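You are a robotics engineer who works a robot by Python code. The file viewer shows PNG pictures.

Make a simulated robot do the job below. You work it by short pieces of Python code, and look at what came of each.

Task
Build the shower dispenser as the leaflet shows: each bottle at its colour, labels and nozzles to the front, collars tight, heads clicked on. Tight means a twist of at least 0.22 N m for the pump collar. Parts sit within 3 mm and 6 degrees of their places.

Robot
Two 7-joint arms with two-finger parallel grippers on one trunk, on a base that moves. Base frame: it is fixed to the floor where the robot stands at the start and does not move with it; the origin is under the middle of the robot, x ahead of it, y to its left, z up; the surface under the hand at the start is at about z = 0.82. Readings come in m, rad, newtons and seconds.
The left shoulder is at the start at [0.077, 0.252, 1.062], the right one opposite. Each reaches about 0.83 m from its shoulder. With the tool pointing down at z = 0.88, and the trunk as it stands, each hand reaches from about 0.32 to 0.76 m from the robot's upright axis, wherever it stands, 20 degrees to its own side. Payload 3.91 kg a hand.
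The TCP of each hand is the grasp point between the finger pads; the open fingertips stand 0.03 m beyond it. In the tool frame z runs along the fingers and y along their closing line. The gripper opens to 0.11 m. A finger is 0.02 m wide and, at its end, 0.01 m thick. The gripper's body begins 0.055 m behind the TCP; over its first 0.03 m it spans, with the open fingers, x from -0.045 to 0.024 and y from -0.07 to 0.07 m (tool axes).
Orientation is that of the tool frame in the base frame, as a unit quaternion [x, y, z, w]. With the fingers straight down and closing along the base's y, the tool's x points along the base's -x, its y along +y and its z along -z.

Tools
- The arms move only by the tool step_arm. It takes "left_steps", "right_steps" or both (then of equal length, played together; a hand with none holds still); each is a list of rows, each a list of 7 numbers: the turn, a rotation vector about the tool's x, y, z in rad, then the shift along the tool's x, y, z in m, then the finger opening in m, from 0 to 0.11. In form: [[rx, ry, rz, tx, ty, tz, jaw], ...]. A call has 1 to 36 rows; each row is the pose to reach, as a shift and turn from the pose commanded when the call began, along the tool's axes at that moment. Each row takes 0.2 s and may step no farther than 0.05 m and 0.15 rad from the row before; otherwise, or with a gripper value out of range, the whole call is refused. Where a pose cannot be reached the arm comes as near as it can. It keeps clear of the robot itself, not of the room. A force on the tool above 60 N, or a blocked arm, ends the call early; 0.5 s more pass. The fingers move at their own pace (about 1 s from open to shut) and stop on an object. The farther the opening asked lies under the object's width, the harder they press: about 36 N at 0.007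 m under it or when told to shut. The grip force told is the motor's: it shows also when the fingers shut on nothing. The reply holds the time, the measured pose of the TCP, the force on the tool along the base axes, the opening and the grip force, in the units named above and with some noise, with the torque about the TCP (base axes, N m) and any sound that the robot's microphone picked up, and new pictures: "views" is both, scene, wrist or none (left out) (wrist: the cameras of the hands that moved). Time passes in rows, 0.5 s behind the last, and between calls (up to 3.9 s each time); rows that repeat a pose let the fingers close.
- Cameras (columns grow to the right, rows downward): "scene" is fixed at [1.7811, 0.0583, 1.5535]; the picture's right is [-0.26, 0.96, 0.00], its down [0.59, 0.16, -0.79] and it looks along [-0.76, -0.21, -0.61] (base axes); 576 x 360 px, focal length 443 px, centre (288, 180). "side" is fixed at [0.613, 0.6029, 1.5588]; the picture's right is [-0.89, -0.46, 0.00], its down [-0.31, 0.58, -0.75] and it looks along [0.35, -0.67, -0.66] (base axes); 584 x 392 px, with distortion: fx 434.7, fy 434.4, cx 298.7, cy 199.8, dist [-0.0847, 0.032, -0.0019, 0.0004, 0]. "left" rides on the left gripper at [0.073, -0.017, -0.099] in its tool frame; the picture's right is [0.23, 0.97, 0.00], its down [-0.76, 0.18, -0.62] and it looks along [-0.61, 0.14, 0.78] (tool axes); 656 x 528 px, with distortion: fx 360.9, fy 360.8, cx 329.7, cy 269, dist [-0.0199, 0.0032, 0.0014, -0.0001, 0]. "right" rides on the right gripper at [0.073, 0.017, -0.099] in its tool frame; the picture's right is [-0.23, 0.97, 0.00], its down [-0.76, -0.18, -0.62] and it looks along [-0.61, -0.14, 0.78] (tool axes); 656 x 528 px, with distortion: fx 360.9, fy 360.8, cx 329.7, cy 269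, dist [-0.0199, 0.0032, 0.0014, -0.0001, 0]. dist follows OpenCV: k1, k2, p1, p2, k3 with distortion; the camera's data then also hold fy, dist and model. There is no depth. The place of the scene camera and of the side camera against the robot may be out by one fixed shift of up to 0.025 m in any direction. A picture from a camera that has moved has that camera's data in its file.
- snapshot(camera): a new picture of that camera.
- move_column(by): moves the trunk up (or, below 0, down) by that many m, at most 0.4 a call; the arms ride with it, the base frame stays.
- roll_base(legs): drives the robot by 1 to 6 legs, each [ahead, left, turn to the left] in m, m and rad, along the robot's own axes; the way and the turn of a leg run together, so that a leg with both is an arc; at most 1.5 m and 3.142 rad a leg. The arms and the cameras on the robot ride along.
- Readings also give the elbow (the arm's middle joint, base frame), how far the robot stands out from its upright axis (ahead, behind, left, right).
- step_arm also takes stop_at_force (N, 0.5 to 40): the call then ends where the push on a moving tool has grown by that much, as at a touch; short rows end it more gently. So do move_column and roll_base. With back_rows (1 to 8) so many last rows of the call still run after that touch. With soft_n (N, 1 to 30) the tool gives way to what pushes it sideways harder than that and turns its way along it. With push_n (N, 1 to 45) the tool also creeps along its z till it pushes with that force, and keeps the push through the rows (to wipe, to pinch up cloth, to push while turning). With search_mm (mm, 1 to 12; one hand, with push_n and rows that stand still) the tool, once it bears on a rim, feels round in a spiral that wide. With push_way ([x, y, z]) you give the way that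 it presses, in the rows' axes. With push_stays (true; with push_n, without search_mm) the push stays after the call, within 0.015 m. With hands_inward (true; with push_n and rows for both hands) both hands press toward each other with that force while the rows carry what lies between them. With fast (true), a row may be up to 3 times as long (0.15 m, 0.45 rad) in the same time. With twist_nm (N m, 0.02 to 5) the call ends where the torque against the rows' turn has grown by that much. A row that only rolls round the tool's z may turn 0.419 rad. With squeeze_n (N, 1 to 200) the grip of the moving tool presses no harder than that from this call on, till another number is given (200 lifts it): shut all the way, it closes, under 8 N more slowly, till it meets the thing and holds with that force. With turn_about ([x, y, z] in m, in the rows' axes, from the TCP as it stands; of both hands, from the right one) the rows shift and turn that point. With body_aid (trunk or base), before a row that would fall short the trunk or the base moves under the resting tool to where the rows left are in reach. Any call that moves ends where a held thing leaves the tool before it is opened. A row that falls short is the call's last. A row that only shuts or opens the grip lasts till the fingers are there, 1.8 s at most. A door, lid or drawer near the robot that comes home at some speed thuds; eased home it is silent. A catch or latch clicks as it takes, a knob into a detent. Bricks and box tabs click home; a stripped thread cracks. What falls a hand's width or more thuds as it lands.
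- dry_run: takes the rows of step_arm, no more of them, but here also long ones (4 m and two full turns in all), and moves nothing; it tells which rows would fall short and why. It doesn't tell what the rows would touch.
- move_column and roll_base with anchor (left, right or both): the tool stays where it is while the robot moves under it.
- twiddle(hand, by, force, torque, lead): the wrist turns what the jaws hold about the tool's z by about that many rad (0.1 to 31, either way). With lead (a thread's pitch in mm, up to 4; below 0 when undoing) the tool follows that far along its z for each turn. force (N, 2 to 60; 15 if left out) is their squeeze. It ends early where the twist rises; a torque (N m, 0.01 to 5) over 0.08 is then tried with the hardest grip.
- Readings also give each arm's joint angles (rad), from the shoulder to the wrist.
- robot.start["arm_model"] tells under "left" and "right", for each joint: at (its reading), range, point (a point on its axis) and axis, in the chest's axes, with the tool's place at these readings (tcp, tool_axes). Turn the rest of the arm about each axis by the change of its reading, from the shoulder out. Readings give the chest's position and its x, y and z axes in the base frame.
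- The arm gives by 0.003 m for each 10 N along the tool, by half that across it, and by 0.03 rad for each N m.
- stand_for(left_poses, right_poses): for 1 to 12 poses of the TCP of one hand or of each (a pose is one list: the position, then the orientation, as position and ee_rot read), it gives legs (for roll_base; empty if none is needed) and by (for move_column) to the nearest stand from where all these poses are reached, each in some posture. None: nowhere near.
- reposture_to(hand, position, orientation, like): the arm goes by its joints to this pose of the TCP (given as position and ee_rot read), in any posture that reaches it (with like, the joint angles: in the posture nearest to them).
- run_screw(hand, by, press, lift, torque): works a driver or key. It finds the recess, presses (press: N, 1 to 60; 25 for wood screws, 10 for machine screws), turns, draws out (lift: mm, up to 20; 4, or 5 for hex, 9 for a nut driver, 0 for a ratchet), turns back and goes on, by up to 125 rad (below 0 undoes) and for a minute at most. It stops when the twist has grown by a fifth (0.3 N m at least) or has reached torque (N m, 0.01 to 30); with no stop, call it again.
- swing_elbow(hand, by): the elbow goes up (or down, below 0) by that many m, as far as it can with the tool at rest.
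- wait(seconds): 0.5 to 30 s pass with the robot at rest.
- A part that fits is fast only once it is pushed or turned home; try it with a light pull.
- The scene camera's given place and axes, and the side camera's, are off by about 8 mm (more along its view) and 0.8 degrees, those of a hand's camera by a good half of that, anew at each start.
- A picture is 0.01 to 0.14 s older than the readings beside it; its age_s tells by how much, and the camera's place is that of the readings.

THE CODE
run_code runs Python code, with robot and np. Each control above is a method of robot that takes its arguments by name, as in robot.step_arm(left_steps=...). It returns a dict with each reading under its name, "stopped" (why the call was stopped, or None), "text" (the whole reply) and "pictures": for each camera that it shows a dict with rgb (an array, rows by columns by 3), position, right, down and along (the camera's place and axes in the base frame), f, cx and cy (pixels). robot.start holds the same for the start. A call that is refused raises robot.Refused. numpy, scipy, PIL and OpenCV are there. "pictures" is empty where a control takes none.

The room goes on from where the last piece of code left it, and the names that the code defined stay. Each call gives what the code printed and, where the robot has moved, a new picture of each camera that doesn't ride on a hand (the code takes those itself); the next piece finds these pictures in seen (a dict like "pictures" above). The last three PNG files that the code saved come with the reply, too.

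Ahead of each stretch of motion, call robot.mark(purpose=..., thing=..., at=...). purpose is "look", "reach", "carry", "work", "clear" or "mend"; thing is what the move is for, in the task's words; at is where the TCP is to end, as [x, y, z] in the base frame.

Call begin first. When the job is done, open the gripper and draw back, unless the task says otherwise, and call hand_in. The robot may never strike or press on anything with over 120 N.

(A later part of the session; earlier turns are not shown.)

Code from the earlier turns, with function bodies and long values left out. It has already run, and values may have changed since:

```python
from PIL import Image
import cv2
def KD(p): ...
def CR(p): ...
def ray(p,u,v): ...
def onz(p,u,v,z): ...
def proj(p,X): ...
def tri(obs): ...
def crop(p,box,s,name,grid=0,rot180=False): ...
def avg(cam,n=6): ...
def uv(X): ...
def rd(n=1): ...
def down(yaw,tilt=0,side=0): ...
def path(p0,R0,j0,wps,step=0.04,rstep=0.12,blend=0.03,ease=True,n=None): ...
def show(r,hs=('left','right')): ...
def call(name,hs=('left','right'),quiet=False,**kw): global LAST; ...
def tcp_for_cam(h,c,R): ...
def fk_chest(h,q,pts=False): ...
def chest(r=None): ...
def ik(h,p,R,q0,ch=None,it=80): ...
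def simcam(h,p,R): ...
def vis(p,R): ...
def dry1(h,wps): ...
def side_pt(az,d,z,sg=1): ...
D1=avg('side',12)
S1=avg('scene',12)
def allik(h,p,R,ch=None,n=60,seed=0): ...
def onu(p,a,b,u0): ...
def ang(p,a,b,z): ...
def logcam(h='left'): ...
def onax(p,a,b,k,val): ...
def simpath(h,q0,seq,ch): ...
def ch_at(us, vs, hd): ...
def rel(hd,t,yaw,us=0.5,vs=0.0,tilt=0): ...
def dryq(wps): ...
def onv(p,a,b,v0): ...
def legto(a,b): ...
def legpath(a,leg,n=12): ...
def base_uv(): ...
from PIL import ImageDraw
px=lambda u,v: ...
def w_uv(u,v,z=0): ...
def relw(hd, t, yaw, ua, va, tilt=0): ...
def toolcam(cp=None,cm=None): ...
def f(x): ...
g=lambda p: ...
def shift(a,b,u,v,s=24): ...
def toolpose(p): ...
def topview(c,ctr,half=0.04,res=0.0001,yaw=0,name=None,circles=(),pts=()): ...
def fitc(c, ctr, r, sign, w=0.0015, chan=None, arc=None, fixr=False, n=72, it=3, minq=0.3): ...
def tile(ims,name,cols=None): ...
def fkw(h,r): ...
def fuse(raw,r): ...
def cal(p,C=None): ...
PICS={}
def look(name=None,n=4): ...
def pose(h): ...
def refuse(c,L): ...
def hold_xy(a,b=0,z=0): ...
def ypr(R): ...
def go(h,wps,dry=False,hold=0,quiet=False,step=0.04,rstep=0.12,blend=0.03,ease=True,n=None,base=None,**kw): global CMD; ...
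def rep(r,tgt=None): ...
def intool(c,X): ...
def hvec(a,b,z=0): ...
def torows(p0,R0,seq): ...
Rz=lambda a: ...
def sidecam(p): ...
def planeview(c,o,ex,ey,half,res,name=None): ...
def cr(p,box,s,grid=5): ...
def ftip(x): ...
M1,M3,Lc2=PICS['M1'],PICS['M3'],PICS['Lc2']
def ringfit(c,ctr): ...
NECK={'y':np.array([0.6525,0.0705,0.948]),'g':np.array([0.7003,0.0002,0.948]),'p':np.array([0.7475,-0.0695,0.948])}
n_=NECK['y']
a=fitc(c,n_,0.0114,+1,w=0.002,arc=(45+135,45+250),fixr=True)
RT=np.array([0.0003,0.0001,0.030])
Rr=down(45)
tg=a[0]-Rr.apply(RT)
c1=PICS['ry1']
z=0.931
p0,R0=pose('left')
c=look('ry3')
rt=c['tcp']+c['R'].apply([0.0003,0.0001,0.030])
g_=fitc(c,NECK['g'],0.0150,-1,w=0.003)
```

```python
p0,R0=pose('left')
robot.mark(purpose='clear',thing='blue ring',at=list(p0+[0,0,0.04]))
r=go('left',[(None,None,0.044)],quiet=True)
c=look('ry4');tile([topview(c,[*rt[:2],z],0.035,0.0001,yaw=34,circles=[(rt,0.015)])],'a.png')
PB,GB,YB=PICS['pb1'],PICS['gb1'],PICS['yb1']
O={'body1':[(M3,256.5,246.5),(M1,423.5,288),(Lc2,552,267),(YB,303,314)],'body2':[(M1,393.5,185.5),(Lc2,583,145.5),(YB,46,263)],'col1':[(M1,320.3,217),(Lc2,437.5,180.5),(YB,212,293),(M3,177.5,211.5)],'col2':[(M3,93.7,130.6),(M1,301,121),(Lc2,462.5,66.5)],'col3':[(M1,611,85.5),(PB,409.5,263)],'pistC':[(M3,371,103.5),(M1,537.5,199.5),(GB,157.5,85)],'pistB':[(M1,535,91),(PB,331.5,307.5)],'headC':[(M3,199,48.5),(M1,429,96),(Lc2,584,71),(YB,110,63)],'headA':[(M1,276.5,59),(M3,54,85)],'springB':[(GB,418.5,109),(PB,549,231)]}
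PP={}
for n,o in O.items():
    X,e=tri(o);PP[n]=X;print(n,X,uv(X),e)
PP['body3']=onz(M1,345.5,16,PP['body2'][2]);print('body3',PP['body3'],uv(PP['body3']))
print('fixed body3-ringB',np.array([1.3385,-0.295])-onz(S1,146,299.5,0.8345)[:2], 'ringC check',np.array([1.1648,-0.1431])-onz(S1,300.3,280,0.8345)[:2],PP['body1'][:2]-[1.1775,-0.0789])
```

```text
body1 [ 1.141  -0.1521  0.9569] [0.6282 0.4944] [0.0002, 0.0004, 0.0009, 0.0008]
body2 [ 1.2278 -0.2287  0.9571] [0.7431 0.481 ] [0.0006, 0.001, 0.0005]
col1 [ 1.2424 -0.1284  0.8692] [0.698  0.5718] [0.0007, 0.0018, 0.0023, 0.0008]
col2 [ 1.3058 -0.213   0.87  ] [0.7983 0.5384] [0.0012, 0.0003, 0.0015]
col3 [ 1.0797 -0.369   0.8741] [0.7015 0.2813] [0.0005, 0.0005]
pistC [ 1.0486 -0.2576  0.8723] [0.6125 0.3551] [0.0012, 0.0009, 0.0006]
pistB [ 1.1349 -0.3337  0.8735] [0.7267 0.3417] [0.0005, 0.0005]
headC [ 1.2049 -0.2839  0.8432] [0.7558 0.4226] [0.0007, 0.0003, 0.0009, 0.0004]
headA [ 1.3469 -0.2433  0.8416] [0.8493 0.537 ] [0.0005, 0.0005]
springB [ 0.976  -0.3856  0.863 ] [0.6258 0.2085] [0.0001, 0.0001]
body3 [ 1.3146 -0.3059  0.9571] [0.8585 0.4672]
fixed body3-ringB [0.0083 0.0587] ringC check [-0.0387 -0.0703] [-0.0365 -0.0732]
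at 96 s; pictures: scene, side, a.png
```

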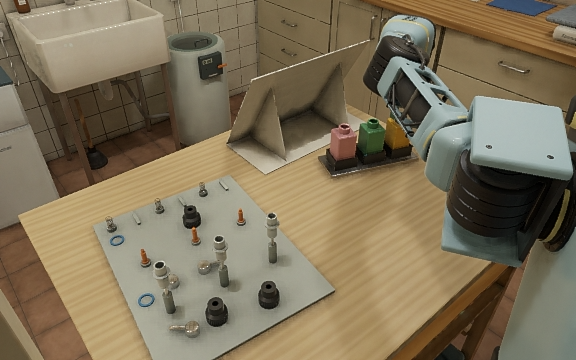

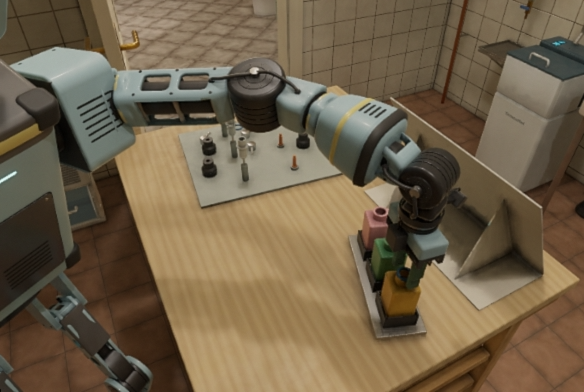

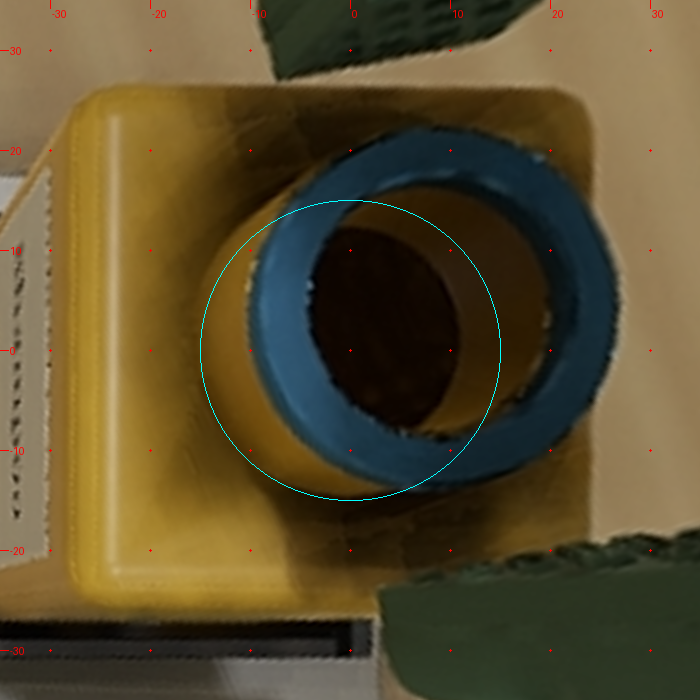

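```python
p0,R0=pose('left');rb=np.array([1.305,-0.3635,0.832])
w=[(p0+[0,0,0.055],R0,None),(w_uv(0.45,0.42,1.05),down(-10),0.046),([rb[0]-0.03,rb[1]+0.01,1.04],down(-68),None),([rb[0],rb[1],1.0],down(-70),None)]
w2=w+[([rb[0],rb[1],0.857],None,None)]
if go('left',w2,dry=True):
    robot.mark(purpose='reach',thing='blue ring',at=[rb[0],rb[1],0.859])
    r=go('left',w)
    c=look('rb1');a=ringfit(c,rb);print(a)
    b3=fitc(c,PP['body3'],0.0075,+1,w=0.004);print(b3[:3],intool(c,b3[0]))
    tile([Image.fromarray(c['rgb']),topview(c,a[0],0.025,0.0001,yaw=-70,circles=[(a[0],a[1])])],'a.png')
```

```text
t 100.9 stop: None | pose [ 1.3028 -0.3629  0.999 ] [-70.04   0.39  -0.19] F [-0.4, 0.3, -1.0] T [-0.04, 0.0, 0.0] w 0.046 g 0.1 q [-0.894, 0.834, 1.651, 1.253, -1.862, 1.796, -2.258] elb [ 1.43 -0.09  1.13]
   err mm [-2.2  0.6 -1. ] deg [ 0.3   0.31 -0.04] | fk-cmd [-2.   0.1 -0.5] [ 0.28  0.32 -0.02] | read-fk [0.7 0.4 0.7] [-0.03 -0.13 -0.01] chest [1.2886, 0.4377, 1.1956]
   + left joints allow a turn about the tool's z of [0.698, -5.236]
(array([ 1.3061, -0.3589,  0.832 ]), np.float64(0.015433983689211239), np.float64(0.011166747294285469))
(array([ 1.3147, -0.3023,  0.9571]), np.float64(0.00814425826869334), 0.0739501248640988) [0.0526 0.0321 0.0422]
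at 101 s; pictures: scene, side, a.png
```

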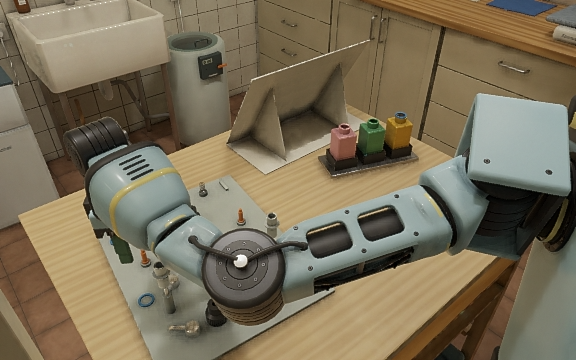

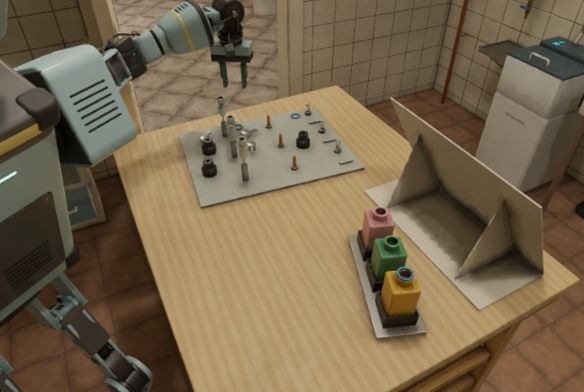

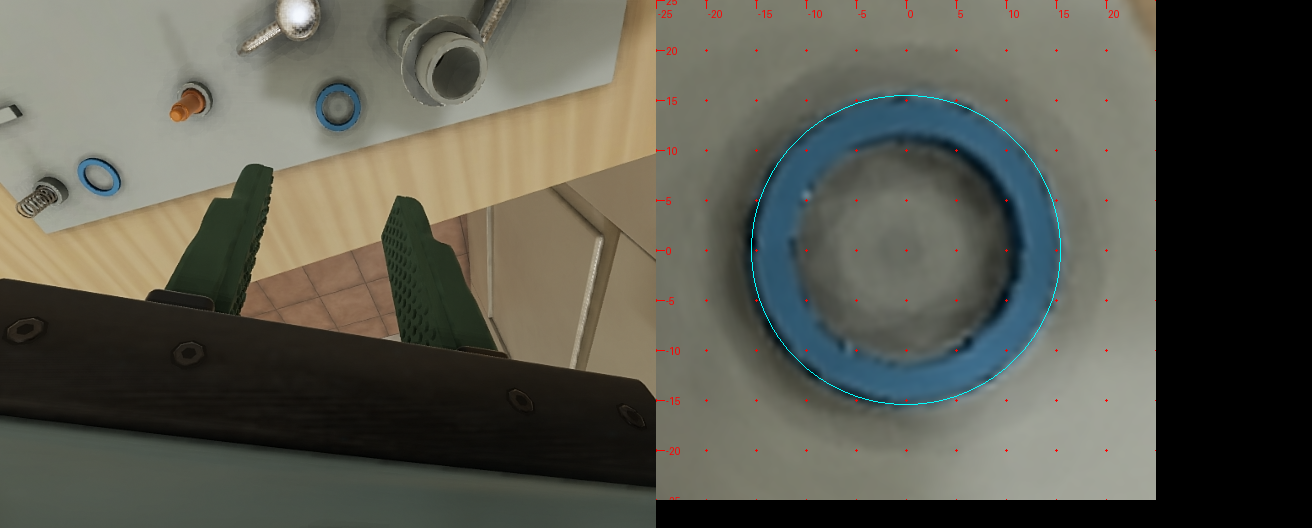

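```python
Rr=down(-72);g=a[0]-Rr.apply([0.002,0,0])
r=go('left',[([g[0],g[1],0.985],Rr,0.044),([g[0],g[1],0.872],None,None)],step=0.03,blend=0.005)
c=look('rb2');a=ringfit(c,a[0]);print(a,intool(c,a[0]))
g=a[0]-Rr.apply([0.0015,0,0])
r=go('left',[([g[0],g[1],0.866],Rr,None),([g[0],g[1],0.852],None,None)],step=0.003,blend=0.002,stop_at_force=2.5);CMD=None
if r['stopped'] and abs(pose('left')[0][2]-0.859)<0.003:
    r=go('left',[(None,None,0.0)],squeeze_n=12)
c=look('rb3');a=ringfit(c,c['tcp']+c['R'].apply([0.0015,0,0.027]));print(a,intool(c,a[0]))
Image.fromarray(c['rgb']).save('l.png')
```

```text
t 102.5 stop: None | pose [ 1.3097 -0.362   0.8715] [-71.81  -0.3    0.19] F [-0.4, 0.0, -0.3] T [-0.04, 0.02, -0.02] w 0.045 g 0.0 q [-0.712, 0.778, 1.325, 1.176, -1.939, 1.541, -2.332] elb [ 1.43 -0.08  1.08]
   err mm [ 3.  -1.3 -0.5] deg [-0.23 -0.27  0.19] | fk-cmd [ 1.4 -0.8 -1. ] [0.08 0.01 0.2 ] | read-fk [-0.3  0.5  1.2] [-0.12  0.07 -0.08] chest [1.2907, 0.4369, 1.1975]
   + left joints allow a turn about the tool's z of [0.698, -5.76]
(array([ 1.3068, -0.3594,  0.832 ]), np.float64(0.015452329607898668), np.float64(0.01128183152519274)) [ 0.0036 -0.0021  0.0395]
t 104.6 stop: stopped in row 8 (left hand): the force on the tool changed by as much as was asked; the commanded pose now lies on the row's line, as far along as the tool got | pose [ 1.3077 -0.3616  0.8595] [-72.34   0.06   0.18] F [-0.3, -0.1, -0.5] T [-0.02, -0.02, -0.01] w 0.045 g 0.1 q [-0.693, 0.784, 1.29, 1.152, -1.936, 1.517, -2.347] elb [ 1.43 -0.08  1.08]
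   err mm [ 0.5 -0.7  7.5] deg [ 0.11 -0.15 -0.34] | fk-cmd [ 1.3 -1.8  6.2] [ 0.18 -0.14 -0.18] | read-fk [0.  1.3 0.3] [-0.12 -0.01 -0.09] chest [1.2907, 0.4369, 1.1975]
   + left joints allow a turn about the tool's z of [0.698, -5.76]
   + stopped in row 8 (left hand) the force on the tool changed by as much as was asked; the commanded pose now lies on the row's line, as far along as the tool got
t 106.2 stop: None | pose [ 1.3076 -0.3616  0.8595] [-72.34   0.05   0.18] F [-0.1, -0.1, -0.2] T [-0.01, 0.0, 0.01] w 0.029 g 9.9 q [-0.693, 0.784, 1.29, 1.152, -1.936, 1.517, -2.347] elb [ 1.43 -0.08  1.08]
   err mm [-0.1 -0.   0. ] deg [-0.  0. -0.] | fk-cmd [-0.5 -1.  -0.4] [ 0.05  0.01 -0.  ] | read-fk [-0.1  1.2  0.5] [-0.13 -0.01 -0.09] chest [1.2907, 0.4369, 1.1975]
   + left_mean force [-0.01, 0.09, -0.23]
   + left joints allow a turn about the tool's z of [0.698, -5.76]
(array([ 1.3074, -0.3604,  0.8325]), np.float64(0.015348857781233688), np.float64(0.011332168665848727)) [0.0012 0.     0.027 ]
at 106 s; pictures: scene, side, l.png
```

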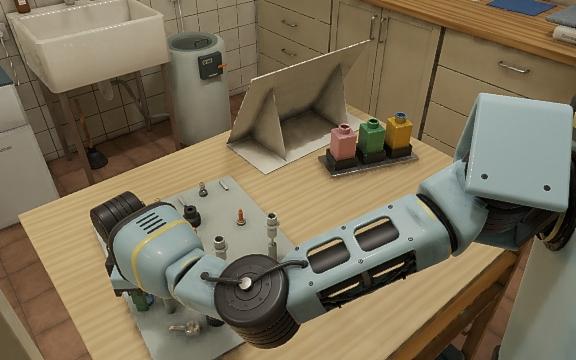

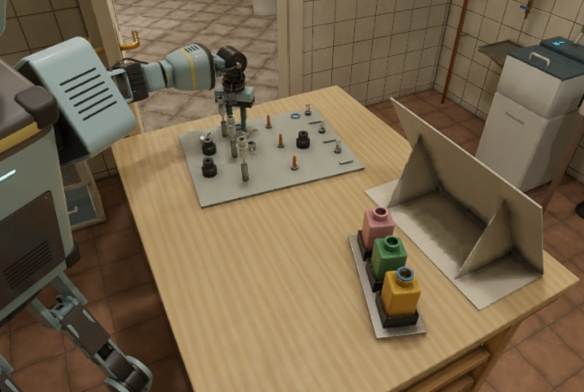

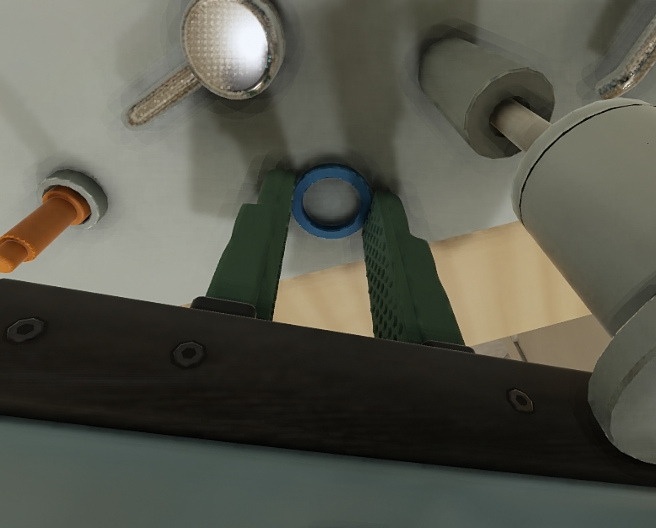

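```python
RT=intool(c,a[0])+[0,0,0.003]
def camdir(c,X): d=np.array(X[:2])-c['position'][:2];return np.degrees(np.arctan2(d[1],d[0]))
def neck_top(c,n_): A=camdir(c,n_);return fitc(c,n_,0.0111,+1,w=0.0025,arc=(A+125,A+235),fixr=True)[:3]
def neck_low(c,n_,z=0.931): A=camdir(c,n_);return fitc(c,[n_[0],n_[1],z],0.0111,+1,w=0.002,arc=(A-60,A+60),fixr=True)[:3]
for k in ('ry1','ry2','ry3'): print(k,neck_low(PICS[k],NECK['y']),PICS[k]['tcp'])
print(neck_top(PICS['ry1'],NECK['y']))
p0,R0=pose('left');n_=NECK['g'];Rr=down(-56);tg=n_-Rr.apply(RT)
w=[([p0[0],p0[1],1.02],R0,None),(w_uv(0.6,0.40,1.04),down(-65),None),(tg+[0.02,-0.008,0.045],Rr,None),(tg+[0,0,0.022],Rr,None)]
if go('left',w,dry=True):
    robot.mark(purpose='carry',thing='blue ring',at=list(tg))
    r=go('left',w,blend=0.02)
    c=look('rg1');nt=neck_top(c,n_);print(nt,neck_low(c,n_))
    tile([Image.fromarray(c['rgb']),topview(c,nt[0],0.03,0.0001,yaw=-56,circles=[(nt[0],0.015),(nt[0],0.0111)])],'a.png')
```

```text
ry1 (array([0.6535, 0.0702, 0.931 ]), 0.0111, 0.05232446391195862) [0.6534 0.0712 0.9961]
ry2 (array([0.652 , 0.0709, 0.931 ]), 0.0111, 0.04193012234069218) [0.6512 0.0695 0.9778]
ry3 (array([0.6522, 0.0703, 0.931 ]), 0.0111, 0.0338687507048744) [0.6532 0.0698 0.9775]
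(array([0.653 , 0.0692, 0.948 ]), 0.0111, 0.11082550250620174)
t 111.5 stop: None | pose [ 0.6986 -0.0007  0.9981] [-56.02  -0.02  -0.12] F [0.2, -0.1, 0.8] T [0.0, -0.01, -0.02] w 0.0289 g 9.9 q [-0.969, 2.318, 1.054, 1.012, -1.25, 1.379, -0.803] elb [ 1.   -0.03  1.24]
   err mm [-2.4  0.1 -1.9] deg [-0.08  0.09 -0.02] | fk-cmd [-2.7 -0.2 -2.6] [-0.11  0.05  0.02] | read-fk [-0.6  0.1  1.4] [ 0.06  0.11 -0.07] chest [1.2905, 0.437, 1.1988]
   + left joints allow a turn about the tool's z of [2.094, -3.84]
(array([0.6986, 0.0011, 0.948 ]), 0.0111, 0.09297343948541127) (array([0.6992, 0.    , 0.931 ]), 0.0111, 0.06499343977522334)
at 111 s; pictures: scene, side, a.png
```

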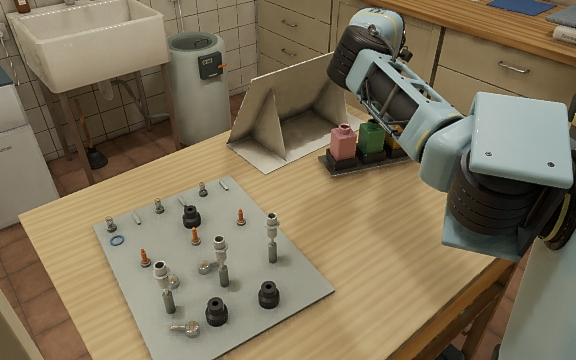

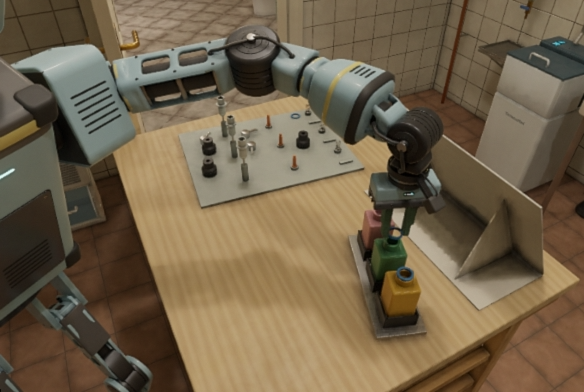

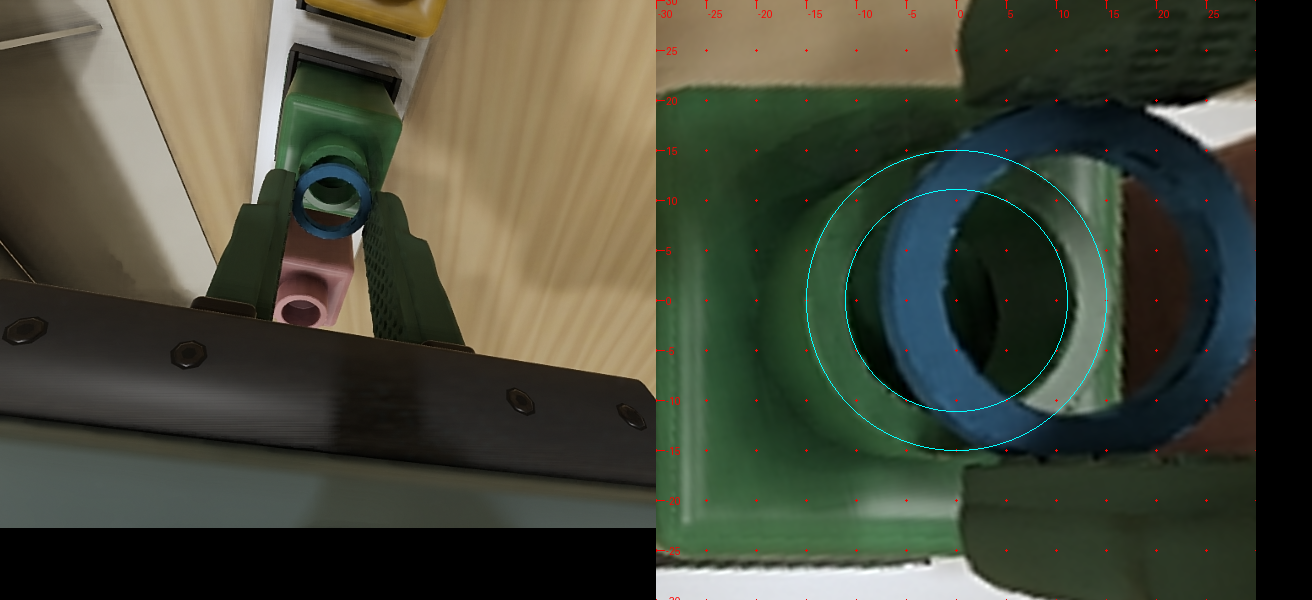

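```python
def neck_c(c,n_):
    a_=neck_low(c,n_);A=np.radians(camdir(c,n_));return np.r_[a_[0][:2]-0.0006*np.array([np.cos(A),np.sin(A)]),0.948]
nc=neck_c(c,n_);print(nc);NECK['g']=nc
tg=nc-Rr.apply(RT)+[-0.0011,0,0]
r=go('left',[(tg+[0,0,0.008],Rr,None),(tg-[0,0,0.006],None,None)],step=0.003,blend=0.002,stop_at_force=2)
c=look('rg2');CMD=None;rt=c['tcp']+c['R'].apply(RT);nc=neck_c(c,n_);print('ring-neck mm',(rt-nc)*1000)
tile([topview(c,[*rt[:2],0.931],0.035,0.0001,yaw=-56,circles=[(nc,0.0111)]),cr(c,(270,130,400,260),5,10)],'a.png')
```

```text
[0.6988 0.0004 0.948 ]
t 114.1 stop: stopped in row 11 (left hand): the force on the tool changed by as much as was asked; the commanded pose now lies on the row's line, as far along as the tool got | pose [ 0.6981 -0.001   0.9779] [-56.02   0.02  -0.14] F [-0.1, 1.0, -0.2] T [0.04, -0.06, 0.01] w 0.0289 g 9.5 q [-1.0, 2.323, 1.04, 1.007, -1.244, 1.337, -0.806] elb [ 1.   -0.02  1.23]
   err mm [-0.3 -0.4  5.9] deg [-0.07  0.12 -0.02] | fk-cmd [-3.1 -0.4  3.7] [-0.22  0.21 -0.  ] | read-fk [-0.9 -0.4  0.1] [ 0.09  0.03 -0.07] chest [1.2904, 0.4371, 1.1988]
   + left joints allow a turn about the tool's z of [2.094, -4.014]
   + stopped in row 11 (left hand) the force on the tool changed by as much as was asked; the commanded pose now lies on the row's line, as far along as the tool got
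ring-neck mm [-1.3101 -0.1087 -0.0842]
at 114 s; pictures: scene, side, a.png
```

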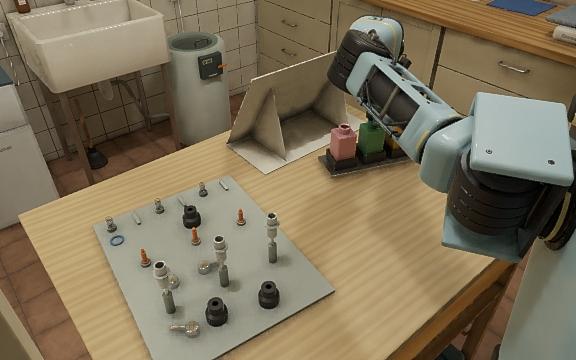

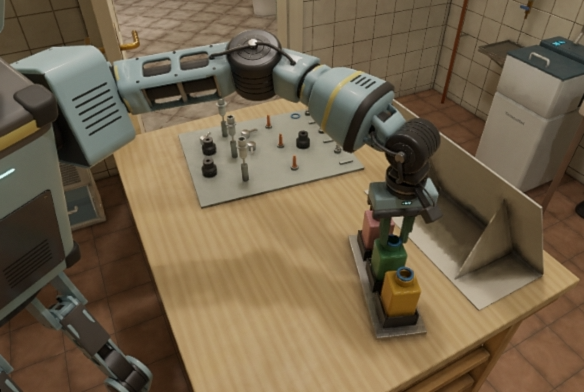

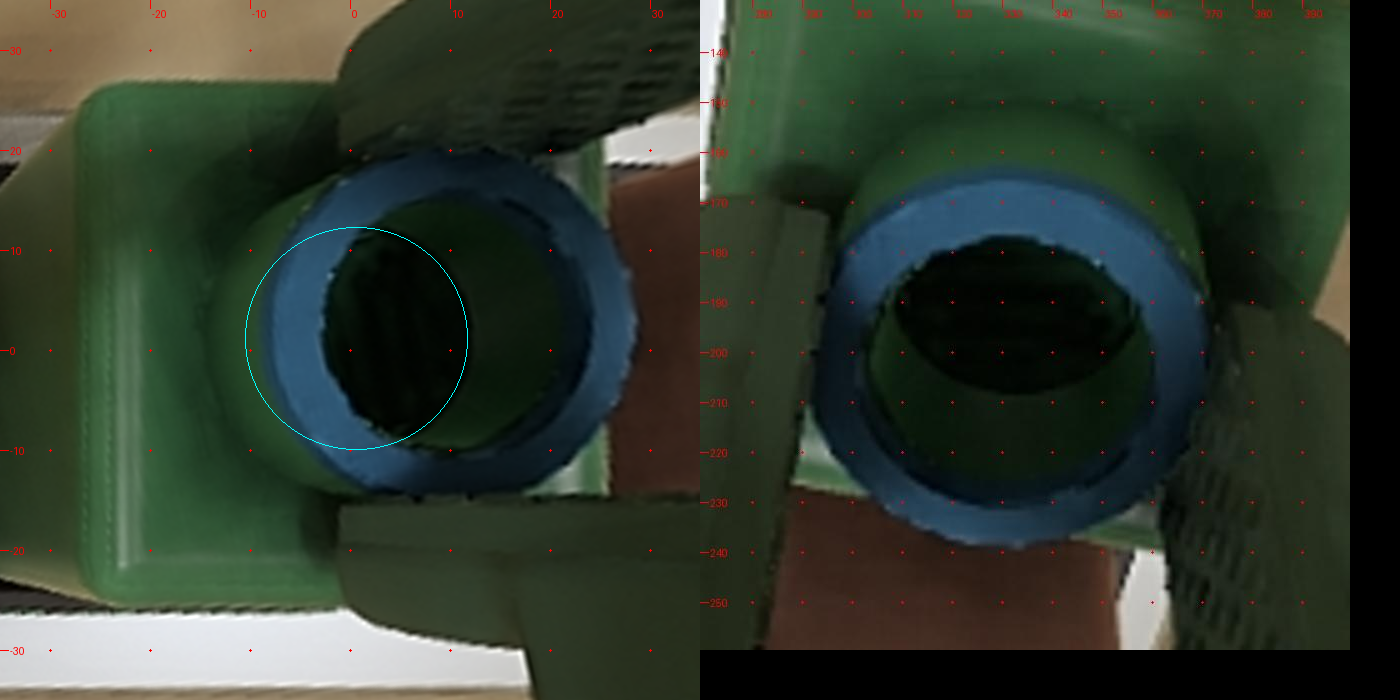

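```python
p0,R0=pose('left')
r=go('left',[(p0+[0.0006,0.0,0.0],None,None)])
c=look('rg3');rt=c['tcp']+c['R'].apply(RT);nc=neck_c(c,n_);print('ring-neck mm',(rt-nc)*1000,nc)
```

```text
t 114.4 stop: None | pose [ 0.698  -0.0009  0.978 ] [-56.02   0.06  -0.15] F [0.4, 0.8, 0.0] T [0.04, 0.01, 0.01] w 0.0289 g 9.7 q [-1.0, 2.323, 1.042, 1.007, -1.244, 1.337, -0.806] elb [ 1.   -0.02  1.23]
   err mm [-0.7  0.1  0.1] deg [ 0.03  0.03 -0.  ] | fk-cmd [-1.3  0.4  0.1] [0.01 0.08 0.02] | read-fk [-0.5 -1.  -0.6] [ 0.01 -0.05 -0.05] chest [1.2904, 0.4371, 1.1988]
   + left joints allow a turn about the tool's z of [2.094, -4.014]
ring-neck mm [-1.3637 -0.0935  0.0514] [0.6986 0.0002 0.948 ]
at 114 s; pictures: scene, side
```

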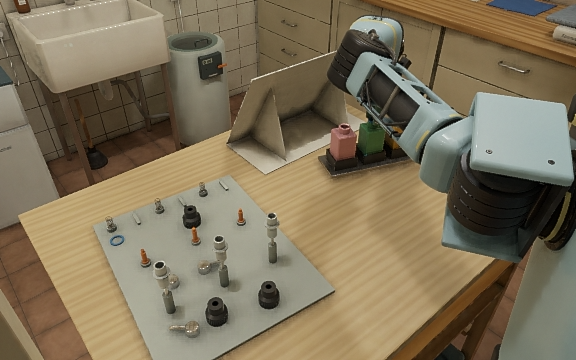

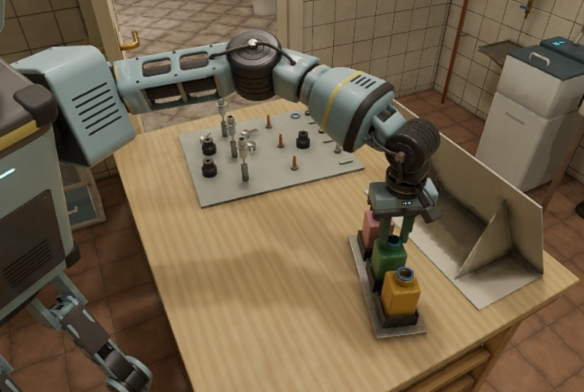

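```python
p0,R0=pose('left')
r=go('left',[(p0+[0.001,0.0,0.0],None,None)])
c=look('rg4');rt=c['tcp']+c['R'].apply(RT);nc=neck_c(c,n_);print('ring-neck mm',(rt-nc)*1000,nc)
```

```text
t 114.8 stop: None | pose [ 0.7    -0.0016  0.9776] [-56.01   0.04  -0.16] F [0.0, 0.5, 0.2] T [0.0, -0.01, -0.03] w 0.0289 g 10.3 q [-0.998, 2.316, 1.04, 1.016, -1.246, 1.335, -0.805] elb [ 1.   -0.02  1.23]
   err mm [ 1.  -0.7 -0.5] deg [-0.02  0.    0.01] | fk-cmd [-0.4 -1.1 -0.5] [ 0.01  0.06 -0.01] | read-fk [0.3 0.4 0.8] [ 0.01 -0.03 -0.02] chest [1.2905, 0.4371, 1.1988]
   + left joints allow a turn about the tool's z of [2.094, -3.84]
ring-neck mm [ 0.074  -1.2201 -0.4438] [0.6992 0.0006 0.948 ]
at 115 s; pictures: scene, side
```

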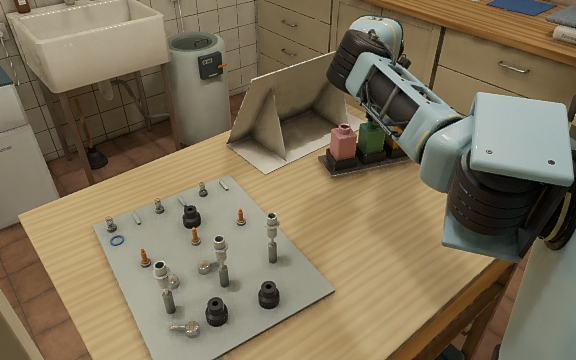

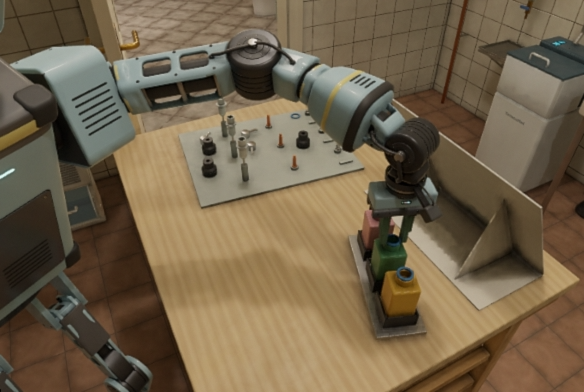

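```python
def sideview(c,X,zc,half=0.075,res=0.0002):
    d=np.array(X[:2])-c['position'][:2];d/=np.linalg.norm(d);ex=np.array([d[1],-d[0],0]);o=np.array([X[0],X[1],zc])
    n=int(2*half/res);m=int(0.05/res);a=(np.arange(m)-m/2+.5)*res;b=(np.arange(n)-n/2+.5)*res;A,B=np.meshgrid(a,-b)
    Xs=o+A[...,None]*ex+B[...,None]*np.array([0,0,1.]);p_=proj(c,Xs.reshape(-1,3)).reshape(n,m,2).astype('f')
    im=Image.fromarray(cv2.remap(c['rgb'],p_[...,0],p_[...,1],cv2.INTER_CUBIC));d_=ImageDraw.Draw(im)
    for z in np.arange(np.ceil((zc-half)*100)/100,zc+half,0.01):
        Y=n/2-(z-zc)/res;d_.text((2,Y-5),'%d'%round(z*1000),fill='red')
        for k in(-0.02,-0.01,0,0.01,0.02): X_=m/2+k/res;d_.ellipse([X_-1,Y-1,X_+1,Y+1],fill='red')
    return im
b2f=np.array([1.2522,-0.2191,0]);b1f=np.array([1.1648,-0.1431,0])
tile([sideview(Lc2,PP['body2'],0.895),sideview(Lc2,PP['body1'],0.895),sideview(M1,PP['body1'],0.895),sideview(YB,PP['body2'],0.895),sideview(PICS['rb3'],b3[0],0.895),sideview(S1,b2f,0.9),sideview(D1,b1f,0.9)],'a.png')
```

```text
at 115 s; pictures: a.png
```

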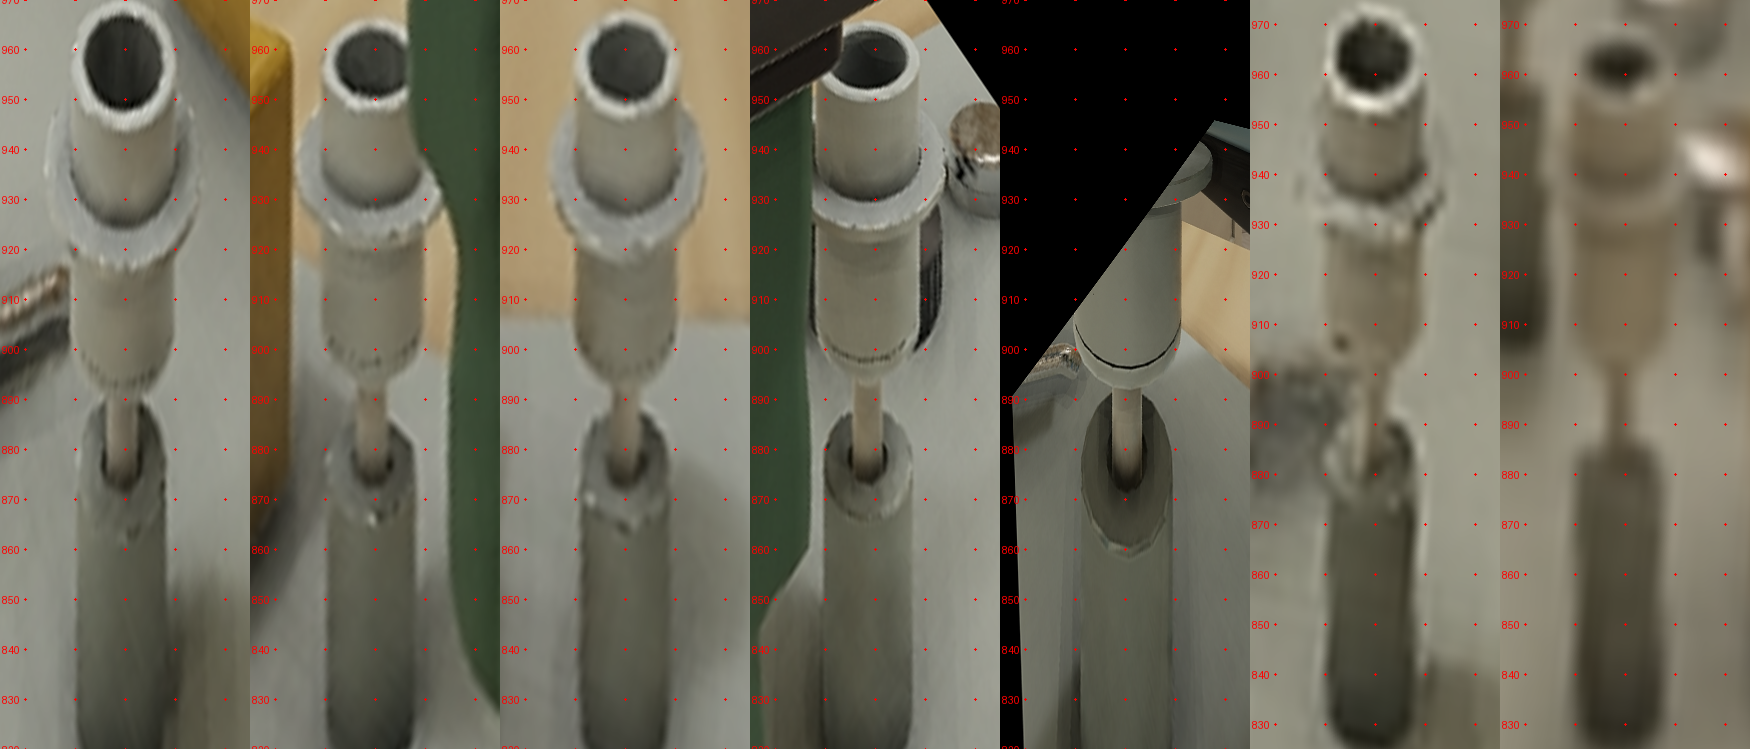

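```python
p0,R0=pose('left')
robot.mark(purpose='clear',thing='blue ring',at=list(p0+[0,0,0.05]))
r=go('left',[(None,None,0.044)],quiet=True)
c=look('rg5');tile([topview(c,[*nc[:2],0.951],0.025,0.0001,yaw=-56,circles=[(nc,0.0115)])],'b.png')
ra=ringfit(PICS['pb1'],[1.177,-0.5054,0.832])[0];print(ra,ringfit(PICS['rb1'],ra))
Rr=down(83.6,-25);fd=np.array([np.cos(np.radians(263.6)),np.sin(np.radians(263.6)),0]);CORN=np.array([-0.0097,0,0.03])
g=np.r_[ra[:2],0.8293]-0.0017*fd-Rr.apply(CORN);print(g)
w=[(p0+[0,0,0.055],R0,None),(w_uv(0.45,0.36,1.04),down(5,-8),0.046),(w_uv(0.72,0.27,1.0),down(70,-22),None),(g+[0,0.004,0.09],Rr,None),(g+[0,0,0.022],Rr,None)]
if go('left',w+[(g-[0,0,0.005],None,None)],dry=True,rstep=0.14):
    robot.mark(purpose='reach',thing='blue ring',at=list(g))
    r=go('left',w,rstep=0.14)
    c=look('ra1');a=ringfit(c,ra);print(a)
    tile([Image.fromarray(c['rgb']),topview(c,a[0],0.025,0.0001,yaw=83.6,circles=[(a[0],a[1])])],'a.png')
```

```text
[ 1.1771 -0.5057  0.832 ] (array([ 1.1775, -0.5033,  0.832 ]), np.float64(0.015486129192500536), np.float64(0.01094961921311827))
[ 1.1777 -0.5002  0.8606]
t 120.8 stop: None | pose [ 1.18   -0.4983  0.8831] [83.67 24.78 -0.  ] F [0.2, 0.1, 0.3] T [-0.02, -0.01, -0.03] w 0.0449 g 0.0 q [-0.258, 1.154, 0.997, 0.654, -2.182, 1.089, 0.353] elb [ 1.29 -0.13  1.09]
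   err mm [2.3 1.9 0.5] deg [ 0.22 -0.03  0.07] | fk-cmd [ 2.6  0.6 -0.3] [ 0.2  -0.05  0.14] | read-fk [-1.2  1.4  0.8] [-0.03 -0.   -0.27] chest [1.29, 0.4369, 1.1983]
   + left joints allow a turn about the tool's z of [3.316, -2.793]
(array([ 1.1772, -0.5048,  0.832 ]), np.float64(0.01551221284739696), np.float64(0.011214557223487824))
at 121 s; pictures: scene, side, b.png, a.png
```

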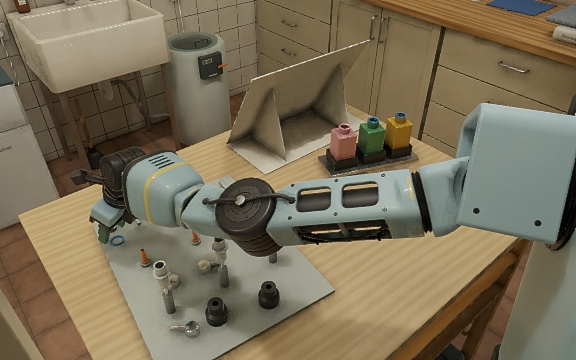

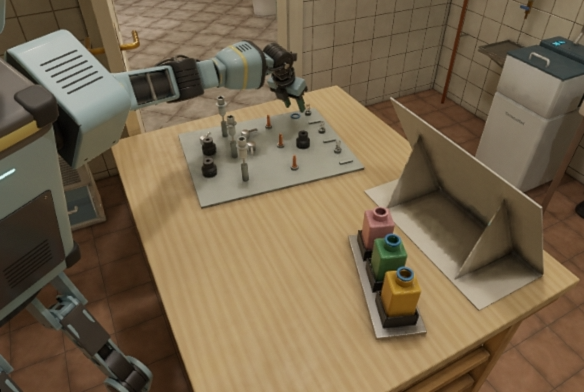

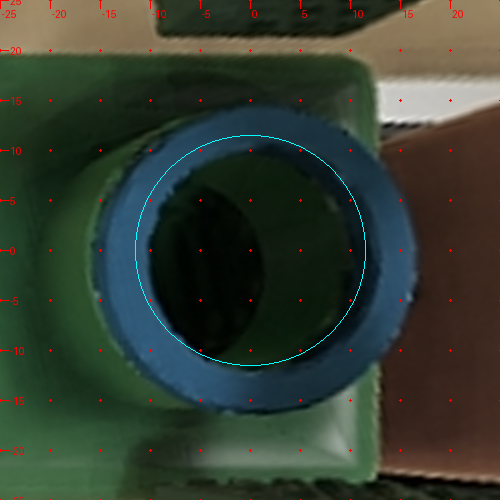

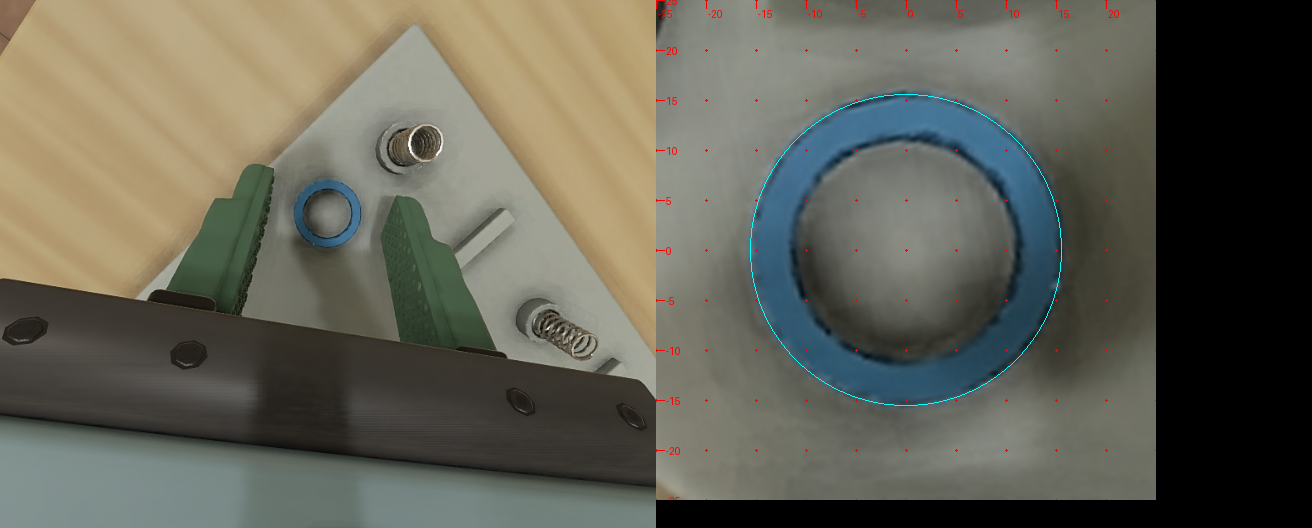

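```python
ra=a[0];g=np.r_[ra[:2],0.8293]-0.002*fd-Rr.apply(CORN)+[0.0008,0.0005,0]
r=go('left',[(g+[0,0,0.008],Rr,0.042),(g-[0,0,0.006],None,None)],step=0.003,blend=0.002,stop_at_force=2.5);CMD=None
c=look('ra2');a=ringfit(c,ra);co=c['tcp']+c['R'].apply(CORN);print(a,'corner',co,'ring ahead of corner',(a[0]-co)@fd,'y',intool(c,a[0]))
crop(c,(220,130,440,300),5,'b.png',10)
```

```text
t 123.2 stop: stopped in row 10 (left hand): the force on the tool changed by as much as was asked; the commanded pose now lies on the row's line, as far along as the tool got | pose [ 1.1785 -0.4993  0.8602] [83.57 24.77 -0.13] F [0.0, -0.8, 0.0] T [0.01, 0.01, 0.01] w 0.0421 g 0.0 q [-0.155, 1.162, 0.878, 0.567, -2.164, 1.026, 0.323] elb [ 1.27 -0.13  1.09]
   err mm [-0.1 -0.9  5.6] deg [ 0.21 -0.14  0.02] | fk-cmd [1.5 1.6 6.5] [ 0.4  -0.09  0.13] | read-fk [ 1.1 -1.3 -0.5] [-0.01 -0.15 -0.16] chest [1.2901, 0.4379, 1.1996]
   + left joints allow a turn about the tool's z of [3.316, -2.793]
   + stopped in row 10 (left hand) the force on the tool changed by as much as was asked; the commanded pose now lies on the row's line, as far along as the tool got
(array([ 1.1783, -0.5055,  0.832 ]), np.float64(0.015475222937545843), np.float64(0.011155139106482297)) corner [ 1.1782 -0.503   0.8289] ring ahead of corner 0.002403985452341768 y [-0.0062 -0.0004  0.0282]
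at 123 s; pictures: scene, side, b.png
```

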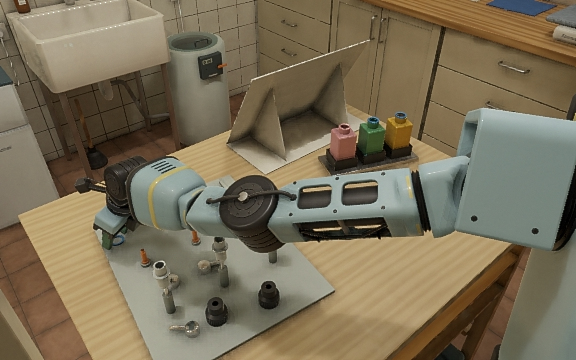

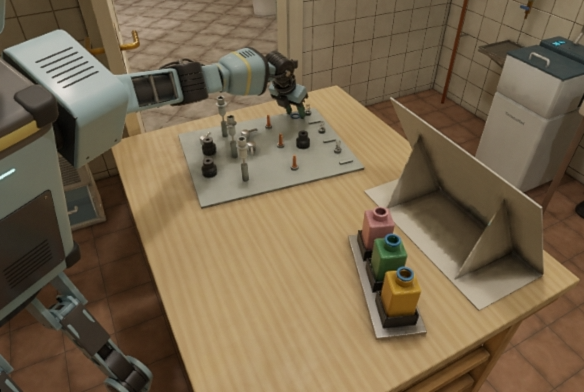

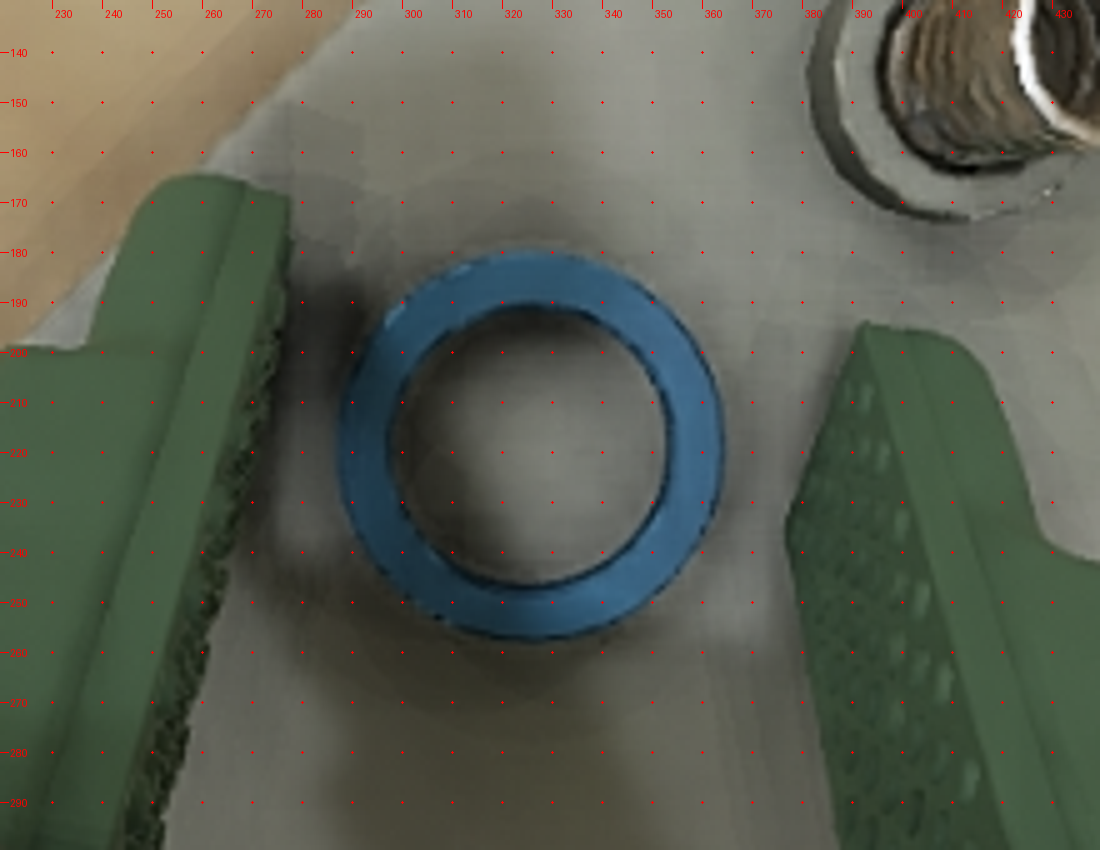

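```python
r=go('left',[(None,None,0.0)],squeeze_n=12)
c=look('ra3');a=ringfit(c,a[0]);print(a,intool(c,a[0]))
crop(c,(220,130,440,300),5,'b.png',10)
```

```text
t 124.5 stop: None | pose [ 1.1784 -0.499   0.8606] [83.56 25.04 -0.17] F [-0.1, -0.1, 0.9] T [0.02, 0.0, 0.01] w 0.0302 g 9.7 q [-0.171, 1.155, 0.887, 0.586, -2.169, 1.025, 0.335] elb [ 1.28 -0.13  1.08]
   err mm [-0.1  0.3  0.4] deg [-0.27 -0.    0.  ] | fk-cmd [-0.6  1.2  0.6] [-0.3  -0.03  0.02] | read-fk [ 0.7 -1.2 -0.6] [0.13 0.01 0.  ] chest [1.2901, 0.4378, 1.1997]
   + left_mean force [-0.25, 0.01, 0.14]
   + left joints allow a turn about the tool's z of [3.316, -2.793]
(array([ 1.1778, -0.5053,  0.832 ]), np.float64(0.015578758910538407), np.float64(0.011212101345930599)) [-0.0064 -0.      0.0286]
at 124 s; pictures: scene, side, b.png
```

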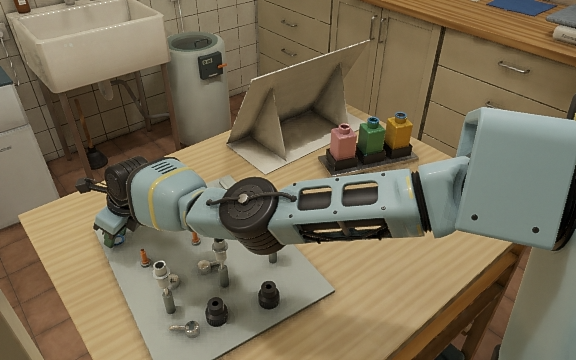

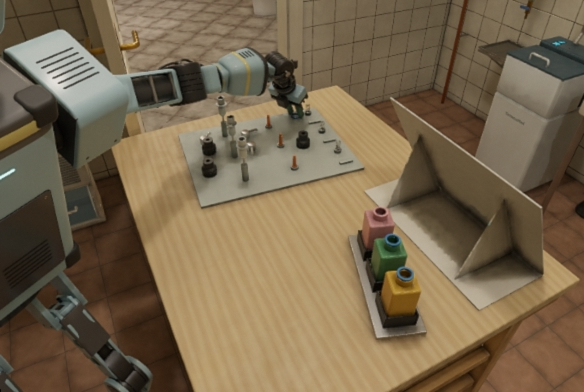

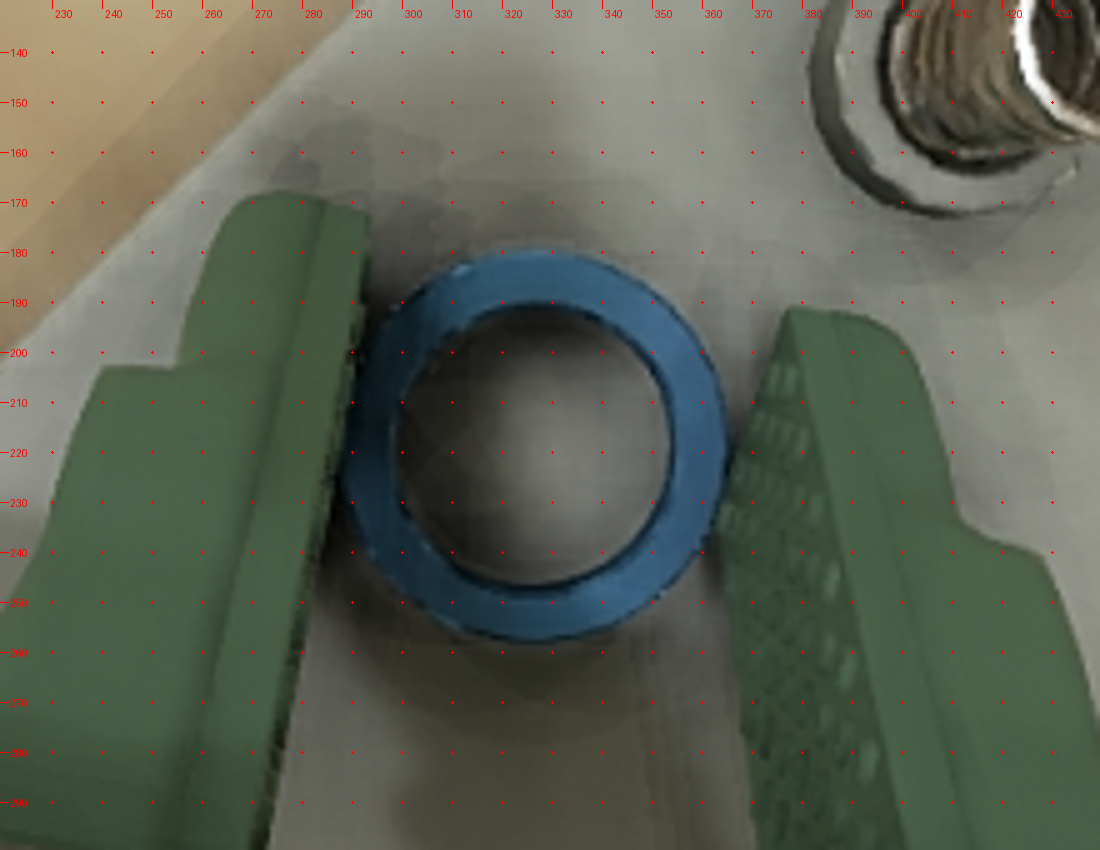

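```python
RT=c['R'].inv().apply(a[0]-[0,0,0.003]-c['tcp'])
p0,R0=pose('left');n_=NECK['p'];Rr=down(32,-25);tg=n_-Rr.apply(RT)
w=[(p0+[0,0.006,0.12],R0,None),(w_uv(0.6,0.31,1.04),down(60,-25),None),(tg+[0,0,0.065],Rr,None),(tg+[0,0,0.02],Rr,None)]
if go('left',w,dry=True):
    robot.mark(purpose='carry',thing='blue ring',at=list(tg))
    r=go('left',w,blend=0.025)
    c=look('rp1');nt=fitc(c,n_,0.0112,+1,w=0.002)[:3];rt=c['tcp']+c['R'].apply(RT);print(nt,rt)
    tile([Image.fromarray(c['rgb']),topview(c,nt[0],0.03,0.0001,yaw=32,circles=[(nt[0],nt[1])])],'a.png')
```

```text
t 129.1 stop: None | pose [ 0.7525 -0.0657  0.9996] [32.02 25.1  -0.19] F [-0.2, -0.3, -0.9] T [0.0, 0.0, 0.01] w 0.0302 g 10.5 q [-0.679, 1.93, 0.84, 1.625, -1.799, 1.098, 1.087] elb [ 1.11 -0.11  1.24]
   err mm [-0.3  0.5  0. ] deg [-0.2 -0.   0.1] | fk-cmd [-0.6  1.  -1.2] [-0.37 -0.01  0.07] | read-fk [ 0.2  0.5 -0.3] [-0.18  0.05 -0.01] chest [1.2898, 0.4372, 1.196]
   + left joints allow a turn about the tool's z of [4.014, -1.92]
(array([ 0.7471, -0.0689,  0.948 ]), np.float64(0.010461007506201183), 0.1752015441129108) [ 0.7472 -0.0692  0.968 ]
at 129 s; pictures: scene, side, a.png
```

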